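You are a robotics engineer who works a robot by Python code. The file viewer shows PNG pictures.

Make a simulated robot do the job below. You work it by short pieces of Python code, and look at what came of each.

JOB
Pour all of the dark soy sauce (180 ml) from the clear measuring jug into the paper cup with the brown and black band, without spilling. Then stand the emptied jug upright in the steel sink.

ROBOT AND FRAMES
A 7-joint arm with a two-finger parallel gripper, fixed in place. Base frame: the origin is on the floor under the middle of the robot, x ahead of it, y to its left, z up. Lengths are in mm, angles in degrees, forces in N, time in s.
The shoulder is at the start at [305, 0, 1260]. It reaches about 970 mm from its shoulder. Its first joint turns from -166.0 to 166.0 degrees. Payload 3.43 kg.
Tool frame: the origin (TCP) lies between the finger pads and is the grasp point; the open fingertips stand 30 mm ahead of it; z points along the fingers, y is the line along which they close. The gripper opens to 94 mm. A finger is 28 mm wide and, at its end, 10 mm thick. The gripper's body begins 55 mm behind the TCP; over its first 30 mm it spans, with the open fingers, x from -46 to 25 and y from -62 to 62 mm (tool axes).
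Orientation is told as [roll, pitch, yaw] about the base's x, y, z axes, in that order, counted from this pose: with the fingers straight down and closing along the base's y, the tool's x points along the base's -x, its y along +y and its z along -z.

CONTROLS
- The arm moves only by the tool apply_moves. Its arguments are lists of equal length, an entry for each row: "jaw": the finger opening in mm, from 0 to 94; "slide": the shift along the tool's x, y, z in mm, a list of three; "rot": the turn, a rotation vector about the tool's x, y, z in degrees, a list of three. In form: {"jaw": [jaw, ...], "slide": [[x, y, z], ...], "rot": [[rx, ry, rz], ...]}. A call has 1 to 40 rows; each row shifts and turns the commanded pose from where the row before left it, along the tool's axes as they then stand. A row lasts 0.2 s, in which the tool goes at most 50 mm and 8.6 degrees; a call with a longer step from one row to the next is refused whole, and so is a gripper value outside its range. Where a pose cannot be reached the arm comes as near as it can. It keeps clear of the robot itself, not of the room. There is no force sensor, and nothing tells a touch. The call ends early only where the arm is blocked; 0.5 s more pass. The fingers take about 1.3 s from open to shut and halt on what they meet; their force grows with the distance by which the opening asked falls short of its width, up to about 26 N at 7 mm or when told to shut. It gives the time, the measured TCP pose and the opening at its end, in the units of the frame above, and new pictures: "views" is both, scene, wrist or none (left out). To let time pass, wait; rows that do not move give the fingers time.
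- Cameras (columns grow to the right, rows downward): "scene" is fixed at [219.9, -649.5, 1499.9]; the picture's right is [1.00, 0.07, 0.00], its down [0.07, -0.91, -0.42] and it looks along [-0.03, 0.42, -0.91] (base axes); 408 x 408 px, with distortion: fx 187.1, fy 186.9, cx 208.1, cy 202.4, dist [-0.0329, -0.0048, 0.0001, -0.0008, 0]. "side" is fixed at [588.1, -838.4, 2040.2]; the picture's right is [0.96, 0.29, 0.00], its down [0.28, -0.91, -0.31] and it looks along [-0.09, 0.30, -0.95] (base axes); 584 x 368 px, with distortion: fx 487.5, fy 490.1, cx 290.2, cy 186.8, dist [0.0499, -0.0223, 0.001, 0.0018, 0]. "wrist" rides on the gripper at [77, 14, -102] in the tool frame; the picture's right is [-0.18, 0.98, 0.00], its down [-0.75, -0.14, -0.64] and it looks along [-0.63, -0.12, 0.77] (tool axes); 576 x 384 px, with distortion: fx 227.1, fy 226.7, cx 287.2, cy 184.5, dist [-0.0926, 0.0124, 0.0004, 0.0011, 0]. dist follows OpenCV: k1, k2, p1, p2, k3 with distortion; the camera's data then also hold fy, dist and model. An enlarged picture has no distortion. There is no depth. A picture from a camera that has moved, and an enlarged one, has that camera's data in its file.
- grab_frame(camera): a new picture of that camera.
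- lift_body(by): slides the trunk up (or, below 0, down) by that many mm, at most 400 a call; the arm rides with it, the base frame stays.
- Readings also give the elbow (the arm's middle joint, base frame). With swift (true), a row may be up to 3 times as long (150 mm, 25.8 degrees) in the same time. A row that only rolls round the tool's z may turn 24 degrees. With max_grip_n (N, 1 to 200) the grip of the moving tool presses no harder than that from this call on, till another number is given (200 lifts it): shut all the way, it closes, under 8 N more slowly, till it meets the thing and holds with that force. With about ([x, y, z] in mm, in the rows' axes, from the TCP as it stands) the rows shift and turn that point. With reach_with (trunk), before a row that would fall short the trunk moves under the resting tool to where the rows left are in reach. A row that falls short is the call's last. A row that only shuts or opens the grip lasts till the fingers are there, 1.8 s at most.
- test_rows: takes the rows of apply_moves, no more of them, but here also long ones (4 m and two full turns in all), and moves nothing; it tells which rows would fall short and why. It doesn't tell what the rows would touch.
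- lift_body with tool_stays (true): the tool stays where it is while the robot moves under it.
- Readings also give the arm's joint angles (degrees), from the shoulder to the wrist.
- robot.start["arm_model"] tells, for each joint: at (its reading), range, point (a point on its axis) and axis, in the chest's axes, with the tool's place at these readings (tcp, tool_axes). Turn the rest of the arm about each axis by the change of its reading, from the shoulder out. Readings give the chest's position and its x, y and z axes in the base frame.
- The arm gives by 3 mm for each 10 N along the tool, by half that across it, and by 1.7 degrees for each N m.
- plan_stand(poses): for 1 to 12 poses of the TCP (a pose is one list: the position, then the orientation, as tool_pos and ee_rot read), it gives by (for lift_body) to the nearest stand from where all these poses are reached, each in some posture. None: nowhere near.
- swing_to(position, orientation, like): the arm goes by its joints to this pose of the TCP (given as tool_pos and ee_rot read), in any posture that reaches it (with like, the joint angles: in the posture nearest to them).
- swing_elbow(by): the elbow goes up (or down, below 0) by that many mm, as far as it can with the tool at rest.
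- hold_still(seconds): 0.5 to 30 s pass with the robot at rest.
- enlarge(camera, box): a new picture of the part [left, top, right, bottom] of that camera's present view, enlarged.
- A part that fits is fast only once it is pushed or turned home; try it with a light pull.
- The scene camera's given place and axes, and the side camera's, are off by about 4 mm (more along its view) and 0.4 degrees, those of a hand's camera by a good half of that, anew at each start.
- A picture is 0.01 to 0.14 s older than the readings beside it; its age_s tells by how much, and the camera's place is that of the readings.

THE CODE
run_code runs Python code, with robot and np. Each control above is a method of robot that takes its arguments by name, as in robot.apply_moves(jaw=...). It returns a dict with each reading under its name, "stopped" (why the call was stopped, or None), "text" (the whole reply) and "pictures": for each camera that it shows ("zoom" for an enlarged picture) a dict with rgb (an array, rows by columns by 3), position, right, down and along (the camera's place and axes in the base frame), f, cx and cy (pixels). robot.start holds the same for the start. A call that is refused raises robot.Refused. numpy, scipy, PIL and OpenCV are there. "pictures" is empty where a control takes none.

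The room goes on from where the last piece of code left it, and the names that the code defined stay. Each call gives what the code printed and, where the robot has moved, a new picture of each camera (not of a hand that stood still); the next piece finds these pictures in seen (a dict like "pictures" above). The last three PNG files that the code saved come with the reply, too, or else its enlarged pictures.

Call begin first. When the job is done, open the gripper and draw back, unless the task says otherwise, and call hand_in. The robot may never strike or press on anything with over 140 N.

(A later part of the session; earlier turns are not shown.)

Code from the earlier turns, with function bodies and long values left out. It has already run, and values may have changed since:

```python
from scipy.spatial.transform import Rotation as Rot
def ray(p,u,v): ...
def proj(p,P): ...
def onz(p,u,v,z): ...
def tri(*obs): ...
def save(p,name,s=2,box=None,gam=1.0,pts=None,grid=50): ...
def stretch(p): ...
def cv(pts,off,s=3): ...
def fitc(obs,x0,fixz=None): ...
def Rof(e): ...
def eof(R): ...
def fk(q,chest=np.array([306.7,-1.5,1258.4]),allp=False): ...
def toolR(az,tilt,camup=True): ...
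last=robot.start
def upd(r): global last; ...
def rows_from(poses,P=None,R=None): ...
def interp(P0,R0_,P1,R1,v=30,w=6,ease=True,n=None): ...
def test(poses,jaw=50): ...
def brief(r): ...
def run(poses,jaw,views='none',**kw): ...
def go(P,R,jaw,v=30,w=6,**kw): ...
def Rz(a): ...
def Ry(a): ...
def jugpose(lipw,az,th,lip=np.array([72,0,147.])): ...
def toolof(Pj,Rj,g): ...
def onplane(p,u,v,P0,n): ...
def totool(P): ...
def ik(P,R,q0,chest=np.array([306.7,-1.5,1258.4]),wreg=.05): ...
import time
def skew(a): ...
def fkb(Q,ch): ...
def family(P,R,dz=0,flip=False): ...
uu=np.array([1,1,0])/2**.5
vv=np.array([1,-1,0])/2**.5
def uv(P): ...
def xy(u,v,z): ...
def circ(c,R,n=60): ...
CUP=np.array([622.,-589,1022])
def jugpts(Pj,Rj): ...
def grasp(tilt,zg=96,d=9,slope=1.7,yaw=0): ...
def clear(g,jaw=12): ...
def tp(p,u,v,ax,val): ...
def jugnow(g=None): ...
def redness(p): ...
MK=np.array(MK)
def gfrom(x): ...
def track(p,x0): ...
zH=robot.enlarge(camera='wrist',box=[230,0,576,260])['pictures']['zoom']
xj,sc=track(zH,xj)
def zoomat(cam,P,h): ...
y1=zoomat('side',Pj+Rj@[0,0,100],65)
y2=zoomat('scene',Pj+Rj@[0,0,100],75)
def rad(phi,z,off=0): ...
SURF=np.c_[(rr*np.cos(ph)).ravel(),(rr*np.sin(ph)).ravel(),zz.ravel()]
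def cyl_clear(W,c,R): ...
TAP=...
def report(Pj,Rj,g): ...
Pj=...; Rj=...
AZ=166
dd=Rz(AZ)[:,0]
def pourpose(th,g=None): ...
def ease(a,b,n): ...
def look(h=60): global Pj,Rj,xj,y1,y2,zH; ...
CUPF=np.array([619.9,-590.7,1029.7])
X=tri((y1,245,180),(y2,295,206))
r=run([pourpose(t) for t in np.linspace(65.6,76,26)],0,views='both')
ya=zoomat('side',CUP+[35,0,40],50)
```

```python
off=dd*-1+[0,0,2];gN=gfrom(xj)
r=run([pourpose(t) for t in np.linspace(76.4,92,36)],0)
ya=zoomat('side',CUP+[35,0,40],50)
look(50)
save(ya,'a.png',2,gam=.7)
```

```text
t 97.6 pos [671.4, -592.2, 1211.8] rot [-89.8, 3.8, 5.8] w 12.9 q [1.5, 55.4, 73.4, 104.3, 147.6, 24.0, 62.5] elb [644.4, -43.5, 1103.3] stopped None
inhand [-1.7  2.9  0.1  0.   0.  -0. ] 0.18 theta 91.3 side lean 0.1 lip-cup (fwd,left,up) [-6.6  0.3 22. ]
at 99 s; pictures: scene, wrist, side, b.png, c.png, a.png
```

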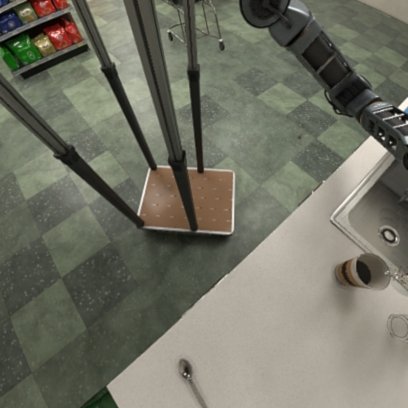

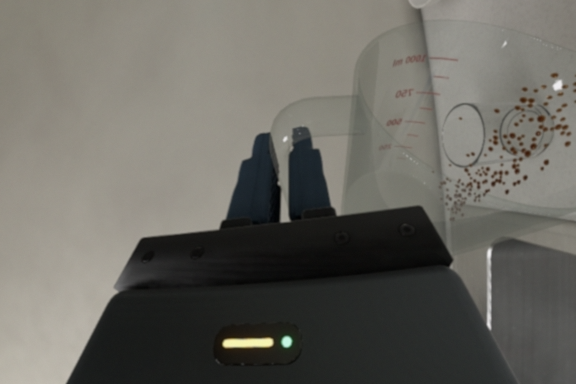

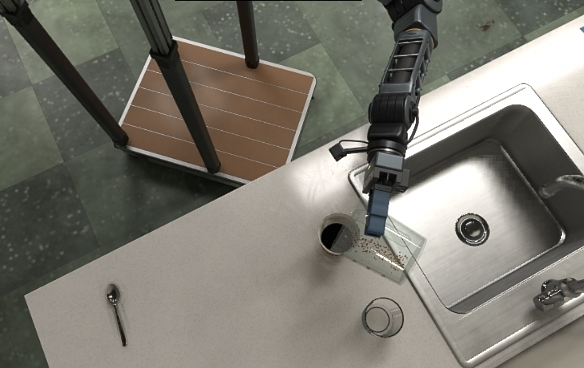

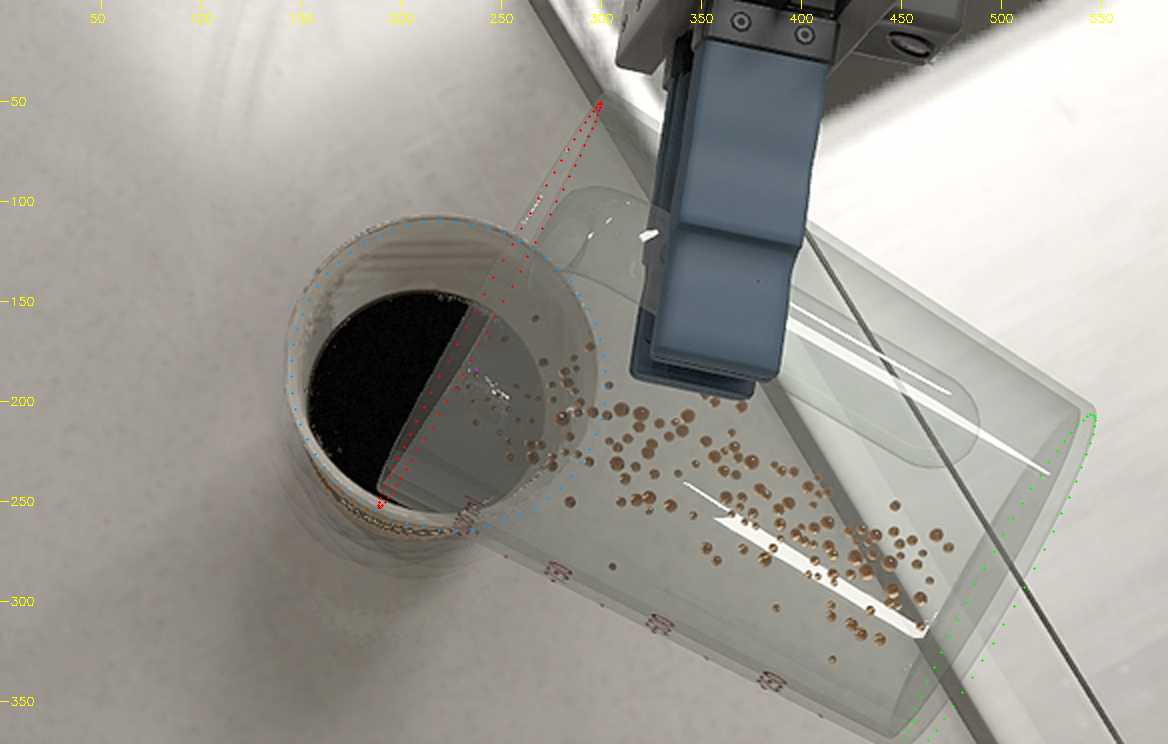

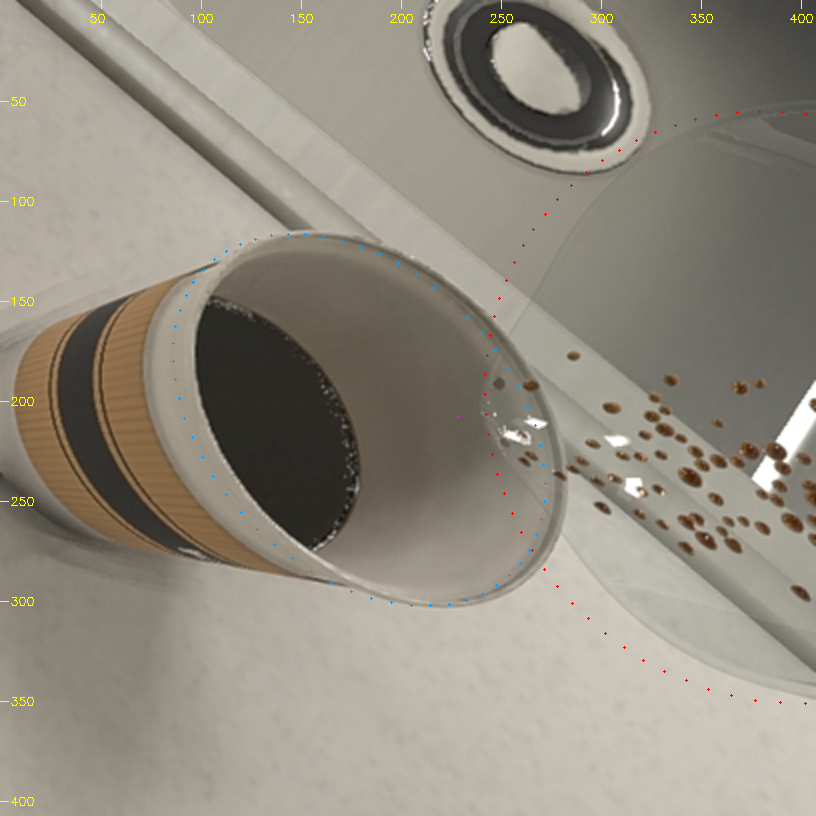

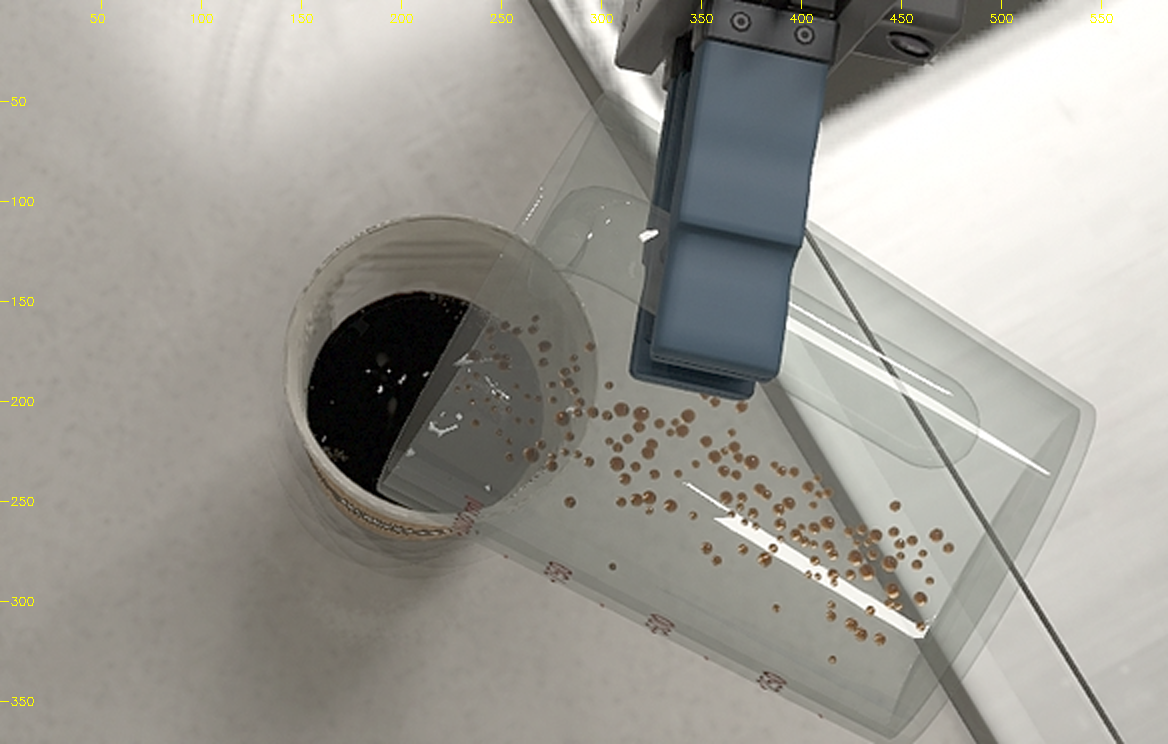

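```python
off=dd*0+[0,0,2];gN=gfrom(xj)
for top in (125,120,115,110):
    print(top,end=' ');t_=test([pourpose(t) for t in np.linspace(93,top,12)],0)
    if 'every row' in t_['text']: break
top=min(top,120)
r=run([pourpose(t) for t in ease(91.5,top,32)],0)
r=robot.hold_still(seconds=8);upd(r)
look(50)
```

```text
125 every row is in reach
t 105.6 pos [584.3, -570.2, 1210.8] rot [-99.5, -23.4, 6.8] w 12.9 q [4.1, 36.7, 66.4, 115.2, 149.3, 25.4, 105.0] elb [554.6, -55.1, 1007.8] stopped None
inhand [-1.1 -2.8  2.4 -0.1  0.1 -0.1] 0.19 theta 114.3 side lean 1.5 lip-cup (fwd,left,up) [14.5  4.4 18.2]
at 114 s; pictures: scene, wrist, side, a.png, b.png, c.png
```

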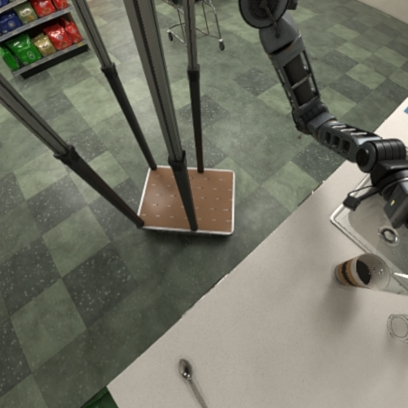

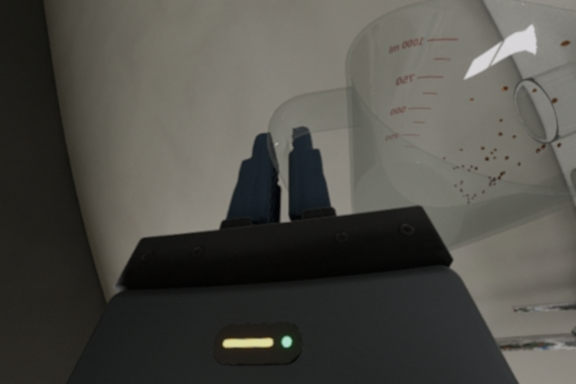

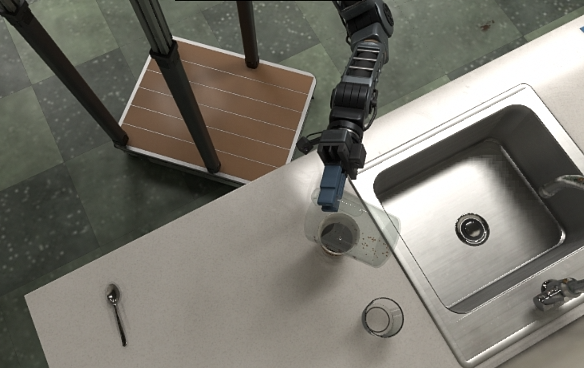

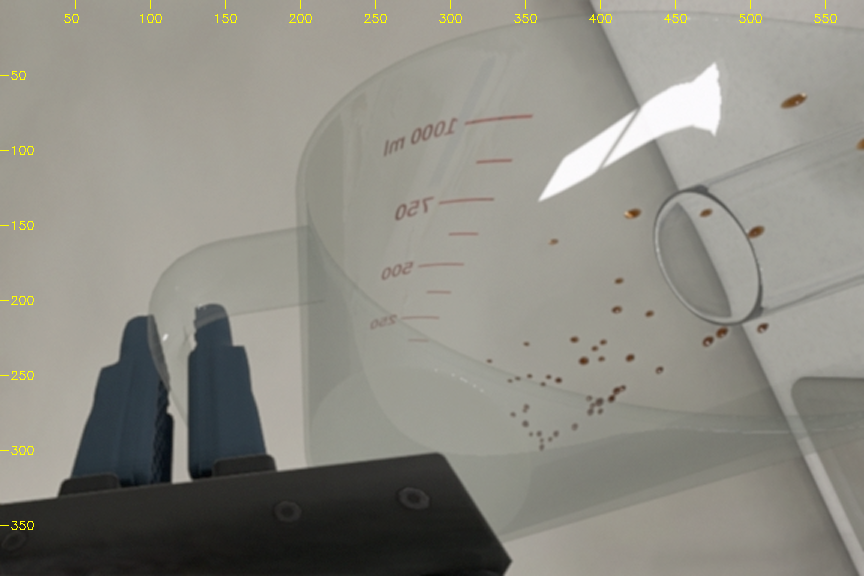

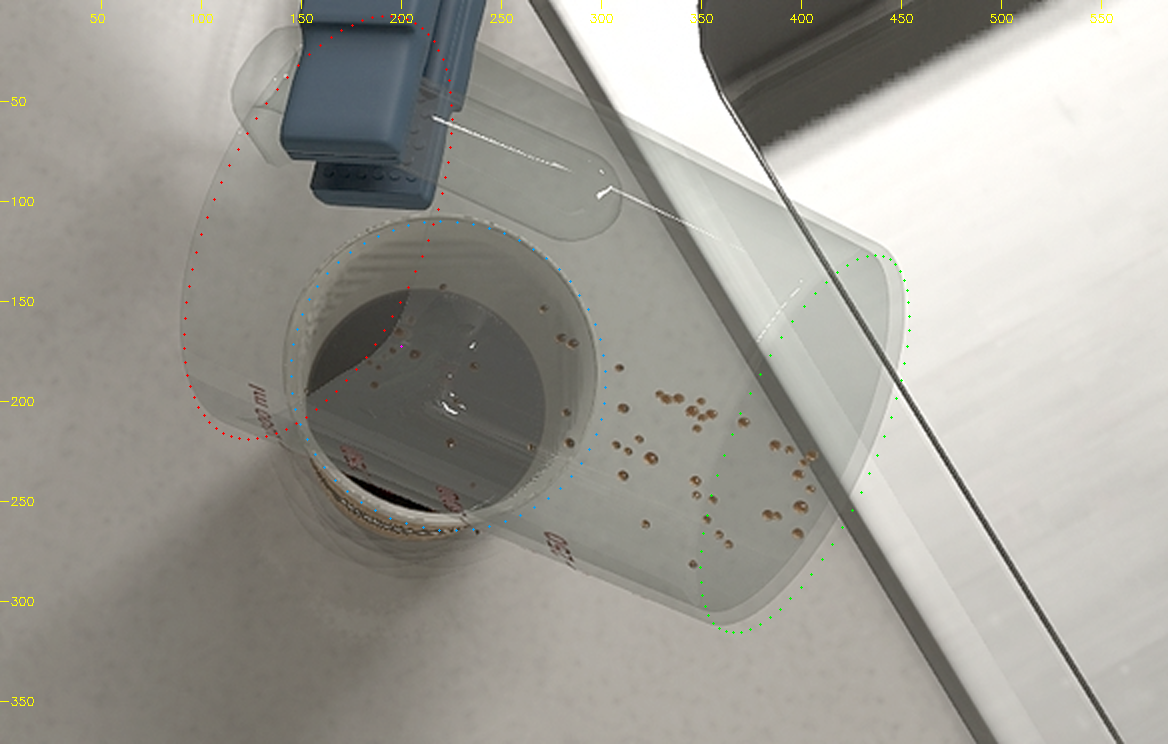

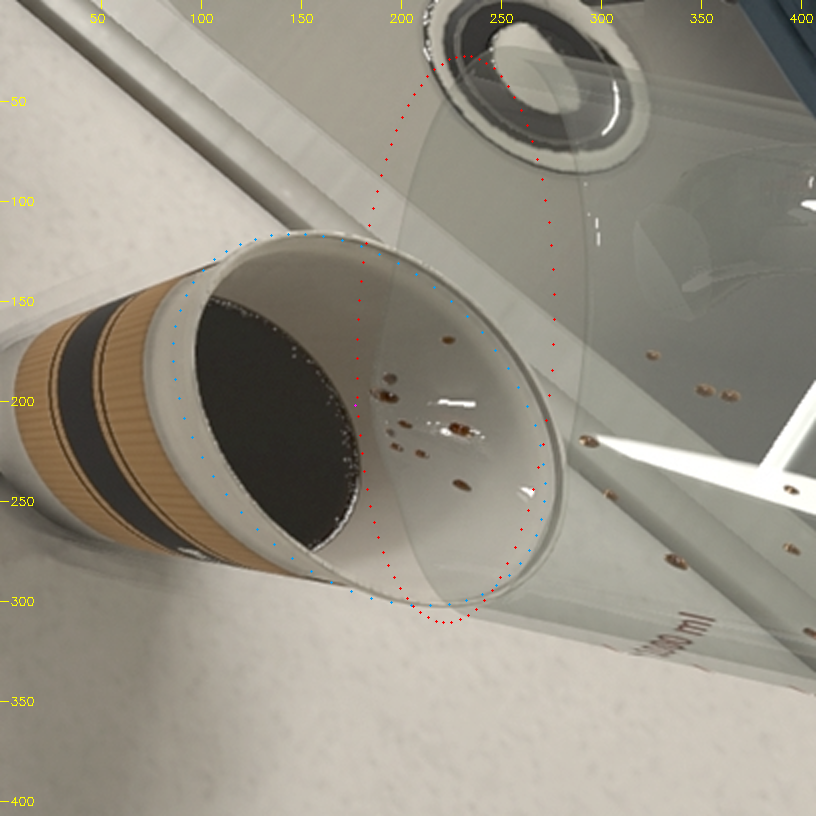

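```python
gN=gfrom(xj);off=np.array([0,0,3.])
P,R=pourpose(119);test([(P,R)],0)
r=go(P,R,0,v=3,w=.7)
r=robot.hold_still(seconds=20);upd(r)
look(50)
```

```text
every row is in reach
t 116.3 pos [587.8, -572.6, 1213.2] rot [-99.9, -28.2, 8.6] w 12.9 q [5.5, 36.0, 64.5, 114.9, 149.9, 26.3, 110.3] elb [550.5, -57.2, 1007.6] stopped None
inhand [-1.2 -2.7  2.1  0.   0.  -0.2] 0.19 theta 119.0 side lean -0.1 lip-cup (fwd,left,up) [-4.  -0.3 23. ]
at 136 s; pictures: scene, wrist, side, a.png, b.png, c.png
```

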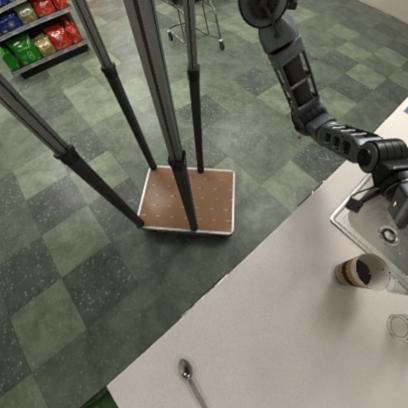

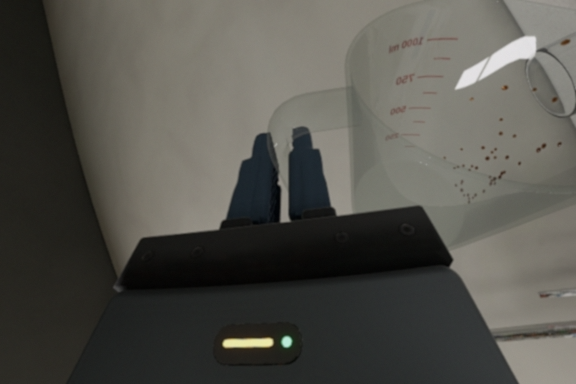

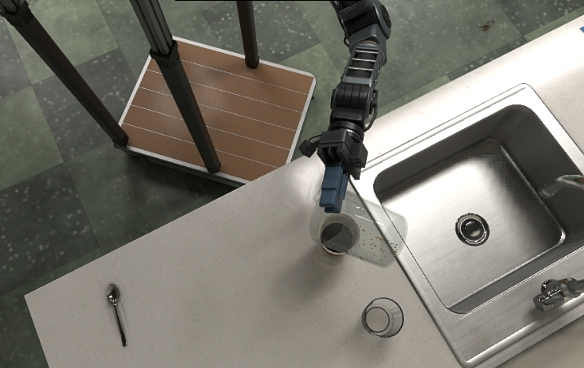

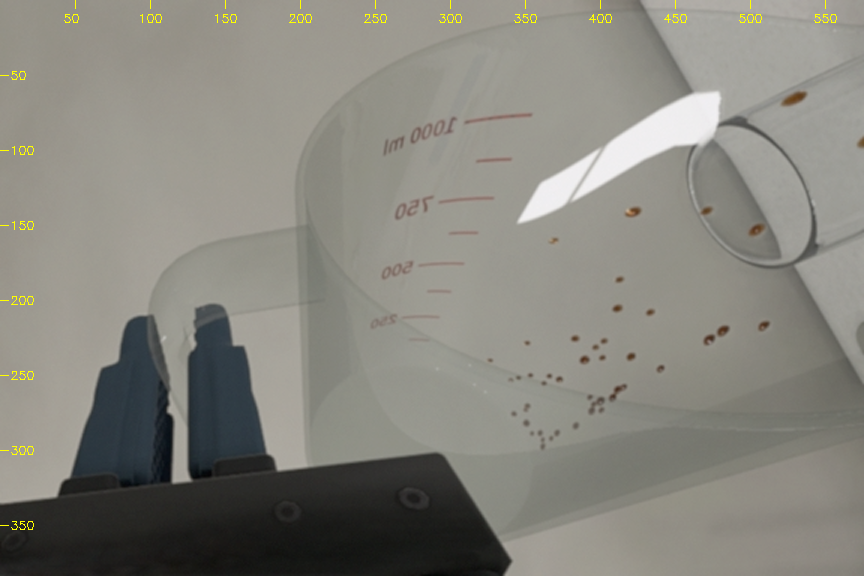

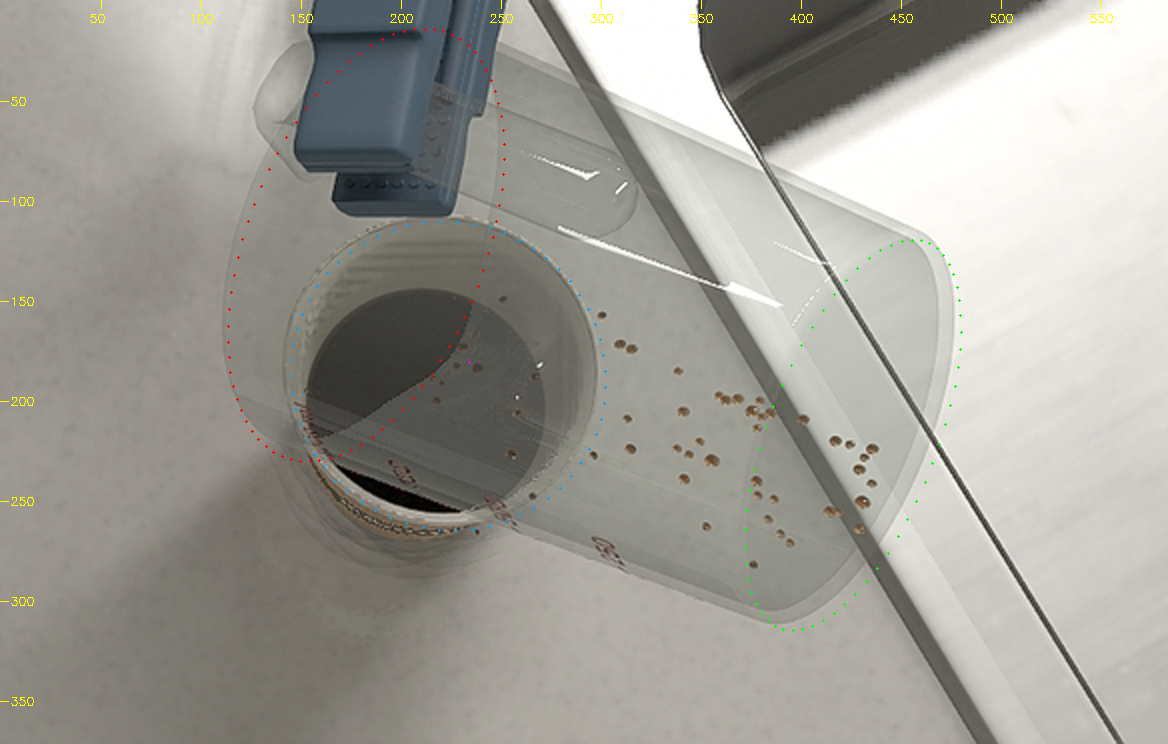

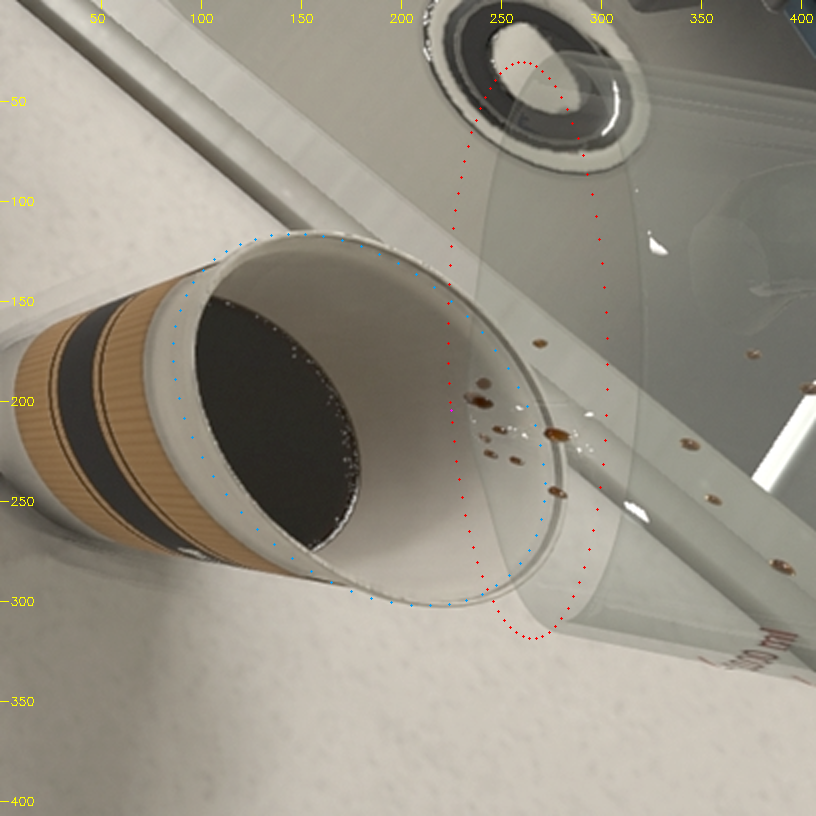

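```python
def backpose(th):
    global off
    off=np.array([0,0,3+np.interp(th,[60,100,119],[30,18,0])])+dd*np.interp(th,[60,90,119],[8,6,0]);return pourpose(th)
p=[backpose(t) for t in ease(119,0,60)]
for i in range(0,60,8):
    Pj_=p[i][1]@gfrom(np.array([-1.2,4,0,0,0,0]))[1].T;print(report(p[i][0]-Pj_@gfrom(np.array([-1.2,4,0,0,0,0]))[0],Pj_,gfrom(np.array([-1.2,4,0,0,0,0]))))
r=run(p[:30],0);r=run(p[30:],0)
r=robot.hold_still(seconds=1);upd(r)
xj=np.array([-1.2,2,0,0,0,0.]);look(55)
```

```text
{'cup': 28, 'glass': 129, 'tapwrist': 405, 'tapcam': 460}
{'cup': 32, 'glass': 126, 'tapwrist': 391, 'tapcam': 450}
{'cup': 39, 'glass': 114, 'tapwrist': 351, 'tapcam': 418}
{'cup': 39, 'glass': 72, 'tapwrist': 286, 'tapcam': 365}
{'cup': 70, 'glass': 59, 'tapwrist': 229, 'tapcam': 315}
{'cup': 56, 'glass': 100, 'tapwrist': 228, 'tapcam': 311}
{'cup': 73, 'glass': 134, 'tapwrist': 235, 'tapcam': 313}
{'cup': 87, 'glass': 154, 'tapwrist': 243, 'tapcam': 316}
t 142.9 pos [746.4, -610.8, 1216.3] rot [-77.9, 27.2, 8.4] w 12.9 q [14.6, 51.5, 46.7, 89.3, 118.7, 44.5, 78.9] elb [619.9, -113.8, 1090.4] stopped None
t 149.4 pos [700.2, -600.4, 1223.6] rot [-2.2, 70.2, 72.7] w 12.9 q [18.3, 54.2, 40.1, 86.6, 103.9, 64.2, 31.3] elb [623.9, -131.0, 1105.8] stopped None
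inhand [-3.   3.6  1.1  0.   0.1 -0.1] 0.23 theta 6.4 side lean -1.8 lip-cup (fwd,left,up) [ 92.7  -1.8 228.9]
at 150 s; pictures: scene, wrist, side, a.png, b.png, c.png
```

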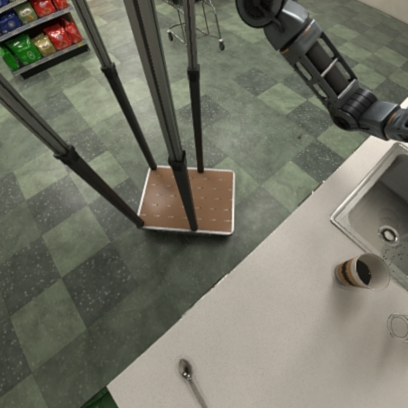

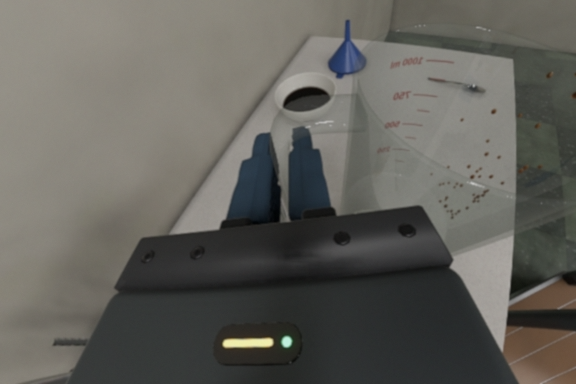

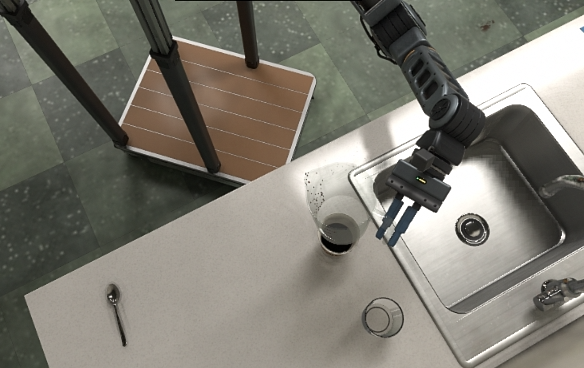

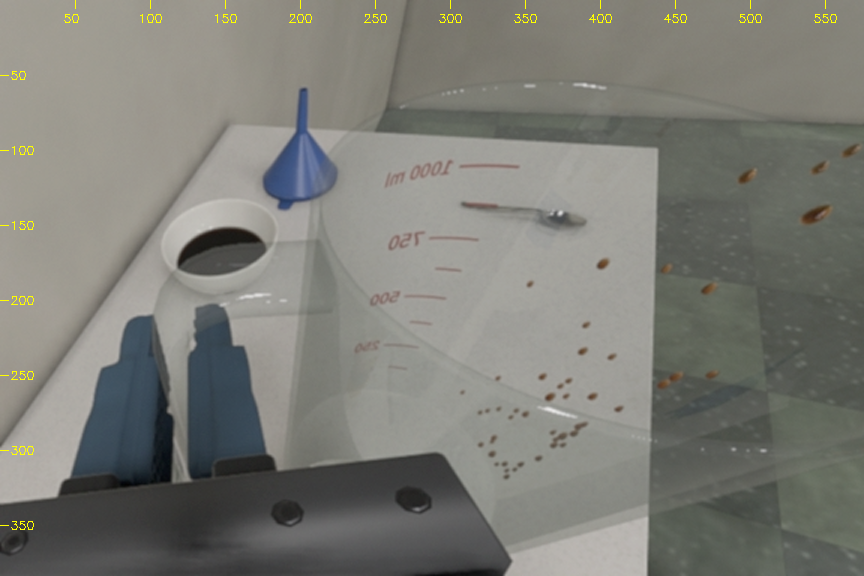

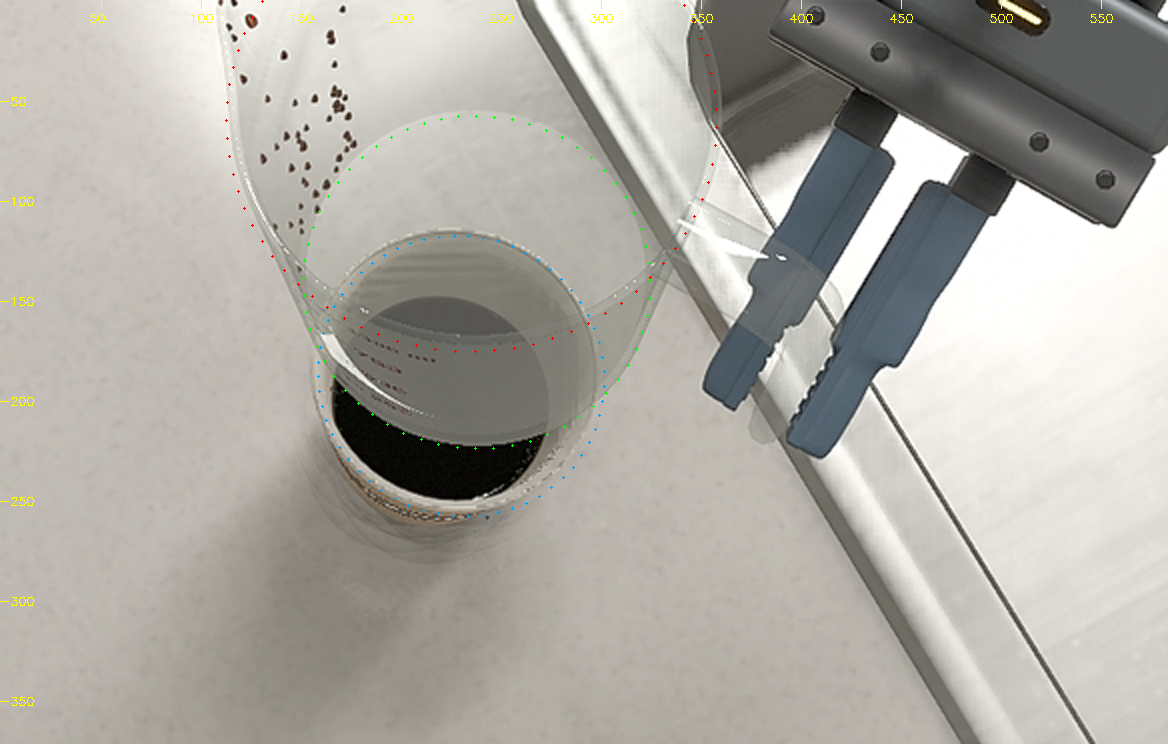

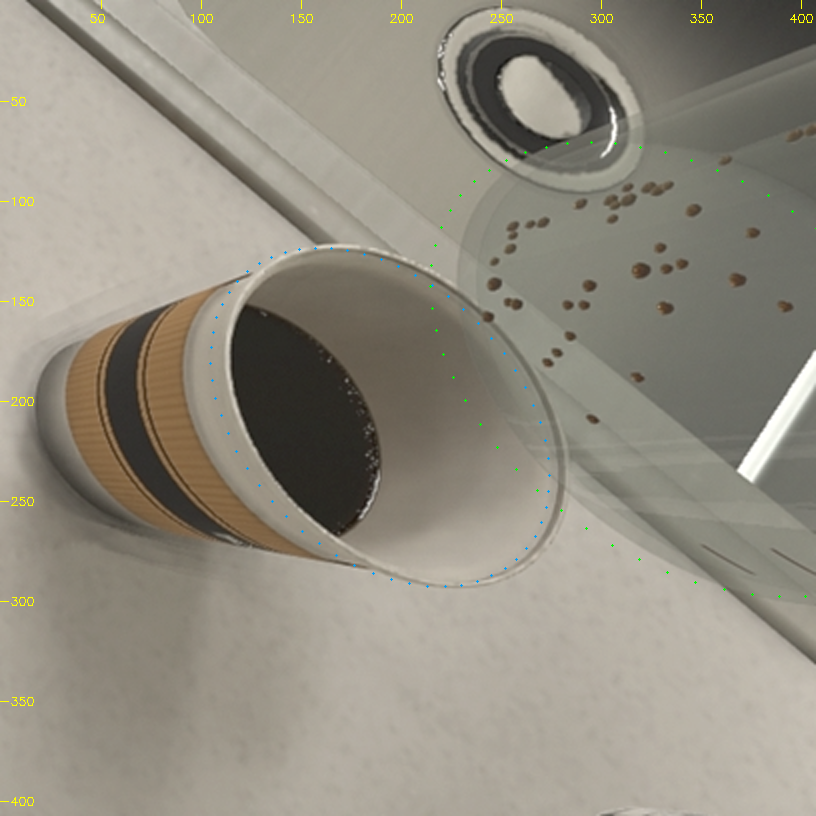

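```python
gN=gfrom(xj);print('tool tilt with jug level',np.degrees(np.arcsin(-gN[1][2,2])))
FZ=755
def sink_sd(W):
    W=np.asarray(W);u=W@uu;v=W@vv;z=W[...,2]
    ins_=np.clip((915-z)/160,0,1)*15
    qx=np.abs(u-398)-(227-ins_-45);qy=np.abs(v-939)-(182-ins_-45)
    hole=-(np.hypot(np.maximum(qx,0),np.maximum(qy,0))+np.minimum(np.maximum(qx,qy),0)-45)
    dz=z-922
    d=np.where(hole>0,np.where(dz>0,np.hypot(hole,dz),hole),dz)
    return np.where(v<630,np.hypot(630-v,np.maximum(dz,0)),d)
GB=np.array([[x,y,z] for x in(-46,25) for y in(-50,50) for z in(-55,-105)]+[[x,y,z] for x in (65,95) for y in(-3,31) for z in(-90,-122)]+[[x,y,-160] for x in(-40,40) for y in(-40,40)]+[[0,y,30] for y in(-30,30)])
def armclear(P,R,ps):
    s=np.linspace(0,1,15)[None,:,None];F=ps[:,5][:,None]*(1-s)+ps[:,3][:,None]*s
    rad_=np.r_[62,55,np.full(13,50.)]
    a=(sink_sd(F)-rad_).min(1)
    tp_=(np.linalg.norm(F[:,:,None]-TAP,axis=3).min(2)-rad_-12).min(1)
    G=GB@R.T+P
    return np.minimum(a,sink_sd(G).min()),np.minimum(tp_,np.linalg.norm(G[:,None]-TAP,axis=2).min()-15)
Q3=np.arange(40,141,10.)
res=[];t0=time.time()
for az in range(165,320,15):
  for u in (270,310,350,450,490,525):
    for v in (860,920,980,1030):
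        if np.hypot(u-394,v-970)<103: continue
        Pj_=xy(u,v,FZ);Rj_=Rz(az);P,R=toolof(Pj_,Rj_,gN)
        if sink_sd(SURF[::7]@Rj_.T+Pj_).min()<20 or sink_sd(P-205*R[:,2])<70 or sink_sd(P)<35: continue
        for dz in (-100,0,100):
            if np.linalg.norm(P-205*R[:,2]-[305,0,1258+dz])>750: continue
            Q,m,ps=family(P,R,dz);a,tp_=armclear(P,R,ps);sc=np.where(m>5,np.minimum(a,tp_),-99);i=sc.argmax()
            res.append((round(sc[i]),az,u,v,dz,round(m[i]),Q[i].round(),uv(ps[i,5]).round(),ps[i,3].round()))
res.sort(key=lambda r:-r[0])
for r_ in res[:20]: print(r_)
print(time.time()-t0)
```

```text
tool tilt with jug level 17.819549099552237
(15, 300, 490, 1030, -100, 7, array([  19.,   89.,  140.,   54.,  132.,   78., -133.]), array([319., 877., 915.]), array([ 678., -155., 1123.]))
(14, 315, 525, 980, -100, 7, array([  19.,   89.,  140.,   54.,  123.,   89., -137.]), array([321., 876., 915.]), array([ 678., -154., 1124.]))
(12, 300, 525, 1030, -100, 7, array([  17.,   88.,  140.,   52.,  134.,   75., -132.]), array([354., 877., 915.]), array([ 683., -141., 1118.]))
(-1, 285, 490, 1030, 0, 7, array([  15.,   78.,  140.,   48.,  151.,   63., -137.]), array([365., 838., 915.]), array([ 673., -127., 1149.]))
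(-2, 285, 490, 1030, -100, 7, array([  11.,   92.,  140.,   65.,  146.,   68., -135.]), array([365., 838., 915.]), array([ 696., -104., 1143.]))
(-3, 285, 525, 1030, 0, 7, array([  14.,   77.,  140.,   44.,  152.,   59., -135.]), array([400., 838., 915.]), array([ 675., -116., 1142.]))
(-4, 285, 525, 1030, -100, 7, array([   9.,   91.,  140.,   62.,  148.,   65., -134.]), array([400., 838., 915.]), array([ 699.,  -89., 1137.]))
(-7, 300, 525, 980, 0, 7, array([  14.,   79.,  140.,   53.,  142.,   77., -140.]), array([354., 827., 915.]), array([ 678., -120., 1157.]))
(-8, 300, 525, 980, -100, 7, array([  11.,   93.,  140.,   69.,  137.,   81., -139.]), array([354., 827., 915.]), array([ 697., -100., 1150.]))
(-20, 165, 270, 860, -100, 37, array([  0.,  77., 110.,  44.,   2.,  57., 101.]), array([499., 847., 915.]), array([ 694.,  -38., 1054.]))
(-20, 165, 310, 860, -100, 32, array([  2.,  76., 110.,  34.,   1.,  66., 102.]), array([539., 847., 915.]), array([ 691.,  -52., 1048.]))
(-22, 210, 310, 1030, -100, 44, array([  2.,  73., 100.,  46.,   2.,  12.,  91.]), array([463., 859., 915.]), array([ 687.,  -49., 1034.]))
(-23, 180, 270, 920, -100, 44, array([ -1.,  73., 100.,  46.,  12.,  42.,  93.]), array([488., 849., 915.]), array([ 689.,  -33., 1034.]))
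(-23, 195, 270, 980, -100, 46, array([  0.,  73., 100.,  48.,   9.,  25.,  90.]), array([462., 855., 915.]), array([ 688.,  -41., 1034.]))
(-23, 210, 270, 1030, -100, 47, array([  2.,  73., 100.,  52.,   3.,   6.,  91.]), array([423., 859., 915.]), array([ 686.,  -50., 1033.]))
0.14842009544372559
at 150 s; pictures: none, as the robot has not moved
```

```python
for tilt,zg,d in ((45,92,11),(50,88,13),(50,90,14),(55,84,16)):
    g=grasp(tilt,zg=zg,d=d);t=np.radians(tilt);print(tilt,zg,d,clear(g,26),'finger top under arm',round(131-(zg+11*np.tan(t)+14/np.cos(t)),1))
g2=grasp(47,zg=90,d=12)
res=[]
for az in range(150,320,15):
  for u in (270,290,310,350,450,490,525):
    for v in (850,870,920,980,1030):
        if np.hypot(u-394,v-970)<103: continue
        Pj_=xy(u,v,FZ);Rj_=Rz(az);P,R=toolof(Pj_,Rj_,g2)
        jc=sink_sd(SURF[::7]@Rj_.T+Pj_).min()
        if jc<20 or sink_sd(P-205*R[:,2])<70 or sink_sd(P)<35: continue
        for dz in (-100,-30,40):
            if np.linalg.norm(P-205*R[:,2]-[305,0,1258+dz])>745: continue
            Q,m,ps=family(P,R,dz);a,tp_=armclear(P,R,ps);sc=np.where(m>10,np.minimum(a,tp_),-99);i=sc.argmax()
            P2=P+[0,0,200];Qb,mb,psb=family(P2,R,dz);ab,tb=armclear(P2,R,psb)
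            tj=np.linalg.norm((SURF[::7]@Rj_.T+Pj_+[0,0,200])[:,None]-TAP,axis=2).min()-12
            res.append((round(min(sc[i],tb[i],jc+10)),az,u,v,dz,round(m[i]),round(mb.max()),'arm',round(a[i]),'tap',round(tb[i]),round(tj),'jug',round(jc),Q[i].round(),Q3[sc>20]))
res.sort(key=lambda r:-r[0])
for r_ in res[:20]: print(r_)
```

```text
45 92 11 [np.float64(5.9), np.float64(8.5)] finger top under arm 8.2
50 88 13 [np.float64(4.2), np.float64(8.1)] finger top under arm 8.1
50 90 14 [np.float64(6.2), np.float64(8.1)] finger top under arm 6.1
55 84 16 [np.float64(3.7), np.float64(7.6)] finger top under arm 6.9
(46, 300, 525, 980, -100, 25, 23, 'arm', 47, 'tap', 70, 62, 'jug', 36, array([  -4.,   80.,  100.,   68.,  139.,   83., -104.]), array([ 90., 100., 110., 120., 130.]))
(46, 300, 525, 980, -30, 11, 28, 'arm', 47, 'tap', 70, 62, 'jug', 36, array([ -3.,  68.,  90.,  61., 153.,  82., -99.]), array([ 90., 100., 110., 120., 130.]))
(46, 300, 525, 980, 40, 16, 31, 'arm', 47, 'tap', 70, 62, 'jug', 36, array([   2.,   68.,  100.,   51.,  148.,   72., -104.]), array([100., 110., 120., 130.]))
(39, 180, 290, 850, -100, 44, 43, 'arm', 39, 'tap', 39, 101, 'jug', 29, array([-11.,  80., 100.,  69.,  64.,  43.,  46.]), array([ 70.,  80.,  90., 100., 110., 120., 130.]))
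(39, 180, 290, 850, -30, 47, 47, 'arm', 39, 'tap', 39, 101, 'jug', 29, array([ -8.,  74., 100.,  63.,  65.,  42.,  52.]), array([ 50.,  60.,  70.,  80.,  90., 100., 110., 120., 130.]))
(39, 180, 290, 850, 40, 51, 51, 'arm', 39, 'tap', 39, 101, 'jug', 29, array([-5., 58., 80., 53., 84., 51., 58.]), array([ 40.,  50.,  60.,  70.,  80.,  90., 100., 110., 120., 130.]))
(39, 180, 310, 850, -100, 44, 42, 'arm', 39, 'tap', 47, 90, 'jug', 29, array([-11.,  80., 100.,  67.,  62.,  45.,  49.]), array([ 70.,  80.,  90., 100., 110., 120., 130.]))
(39, 180, 310, 850, -30, 47, 47, 'arm', 39, 'tap', 47, 90, 'jug', 29, array([ -9.,  74., 100.,  60.,  62.,  44.,  56.]), array([ 40.,  50.,  60.,  70.,  80.,  90., 100., 110., 120., 130.]))
(39, 180, 310, 850, 40, 47, 50, 'arm', 39, 'tap', 47, 90, 'jug', 29, array([-3., 55., 70., 49., 90., 56., 61.]), array([ 40.,  50.,  60.,  70.,  80.,  90., 100., 110., 120., 130.]))
(39, 180, 350, 850, -100, 43, 42, 'arm', 39, 'tap', 53, 74, 'jug', 29, array([-11.,  81., 100.,  61.,  57.,  48.,  57.]), array([ 70.,  80.,  90., 100., 110., 120., 130.]))
(39, 180, 350, 850, -30, 51, 45, 'arm', 39, 'tap', 53, 74, 'jug', 29, array([-9., 69., 90., 53., 68., 52., 60.]), array([ 40.,  50.,  60.,  70.,  80.,  90., 100., 110., 120., 130.]))
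(39, 180, 350, 850, 40, 39, 49, 'arm', 39, 'tap', 53, 74, 'jug', 29, array([-1., 55., 60., 41., 93., 61., 69.]), array([ 40.,  50.,  60.,  70.,  80.,  90., 100., 110., 120., 130.]))
(37, 270, 270, 1030, -100, 17, 29, 'arm', 43, 'tap', 44, 66, 'jug', 27, array([  17.,   98.,  130.,   74.,  119.,   58., -111.]), array([ 90., 100., 110., 120., 130.]))
(37, 270, 270, 1030, -30, 17, 30, 'arm', 43, 'tap', 44, 66, 'jug', 27, array([  18.,   90.,  130.,   67.,  125.,   56., -112.]), array([100., 110., 120., 130.]))
(37, 270, 270, 1030, 40, 17, 30, 'arm', 43, 'tap', 44, 66, 'jug', 27, array([  20.,   82.,  130.,   58.,  129.,   53., -112.]), array([100., 110., 120., 130.]))
(36, 285, 310, 1030, -100, 34, 23, 'arm', 40, 'tap', 38, 32, 'jug', 26, array([  12.,   87.,  110.,   69.,  130.,   79., -110.]), array([ 90., 100., 110., 120., 130.]))
(36, 285, 310, 1030, -30, 28, 27, 'arm', 40, 'tap', 38, 32, 'jug', 26, array([  14.,   79.,  110.,   63.,  136.,   75., -110.]), array([ 90., 100., 110., 120., 130.]))
(36, 285, 310, 1030, 40, 16, 31, 'arm', 41, 'tap', 38, 32, 'jug', 26, array([  16.,   67.,  100.,   53.,  148.,   73., -105.]), array([100., 110., 120., 130.]))
(36, 285, 490, 1030, -100, 26, 30, 'arm', 53, 'tap', 46, 40, 'jug', 26, array([ -0.,  81., 100.,  60., 138.,  69., -90.]), array([ 80.,  90., 100., 110., 120., 130.]))
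(36, 285, 490, 1030, -30, 14, 31, 'arm', 53, 'tap', 46, 40, 'jug', 26, array([  2.,  70.,  90.,  52., 150.,  67., -86.]), array([ 90., 100., 110., 120., 130.]))
at 150 s; pictures: none, as the robot has not moved
```

```python
SP=np.array([310,-730,912.]);AZ2=155
gN=gfrom(xj)
Pa,Ra=toolof(SP+[0,0,190],Rz(AZ2),gN);Pb,Rb=toolof(SP+[0,0,14],Rz(AZ2),gN)
print(Pa,Pb,Pb-205*Rb[:,2]);test([(Pa,Ra),(Pb,Rb)],0)
r=go(Pa,Ra,0,v=25,w=3)
r=robot.swing_elbow(by=70);upd(r);brief(r)
r=go(Pb+[0,0,50],Rb,0,v=20,w=3)
def armcup():
    ps=fk(last['joint angles'],np.array(last['chest position']),True)[2];s=np.linspace(0,1,30)[:,None];F=ps[5]*(1-s)+ps[3]*s
    return round(cyl_clear(F,CUP,45)-60)
print('arm-cup',armcup())
def trk():
    global xj,zH,Pj,Rj
    zH=robot.enlarge(camera='wrist',box=[230,0,576,260])['pictures']['zoom']
    xj,sc=track(zH,xj);Pj,Rj=jugnow(gfrom(xj));B=circ([0,0,0],49)@Rj.T+Pj
    print('inhand',xj,sc,'base',Pj,'rpy',Rot.from_matrix(Rj).as_euler('xyz',degrees=True),'lowest',round(B[:,2].min(),1))
trk()
y1=zoomat('side',Pj+Rj@[0,0,80],60);y2=zoomat('scene',Pj+Rj@[0,0,80],55)
save(stretch(y1),'b.png',2,pts=jugpts(Pj,Rj));save(stretch(y2),'c.png',2,pts=jugpts(Pj,Rj));save(stretch(zH),'a.png',2,pts=jugpts(Pj,Rj)+[MK[::8]@Rj.T+Pj])
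```

```text
[ 402.  -762.5 1199.4] [ 402.  -762.5 1023.4] [ 490.2 -588.4 1086.1]
every row is in reach
t 155.0 pos [402.6, -765.4, 1198.4] rot [17.5, 71.4, 81.7] w 12.9 q [45.7, 54.6, 46.0, 83.5, 117.8, 49.8, 12.2] elb [525.0, -266.6, 1112.2] stopped None
t 156.3 pos [403.2, -763.5, 1199.2] rot [17.6, 71.4, 81.8] w 12.9 q [36.5, 67.5, 69.3, 83.4, 107.6, 34.2, 2.5] elb [587.8, -254.2, 1177.6] stopped None
t 158.6 pos [401.5, -761.7, 1071.9] rot [17.3, 71.0, 81.4] w 12.9 q [36.5, 58.2, 73.7, 77.4, 103.8, 26.6, 16.3] elb [561.2, -238.2, 1118.3] stopped None
arm-cup 84
inhand [-3.6  3.6  1.7  0.2 -0.1 -0.2] 0.43 base [ 309.6 -728.7  974.4] rpy [ -0.9  -0.  155.7] lowest 973.6
at 159 s; pictures: scene, wrist, side, b.png, c.png, a.png
```

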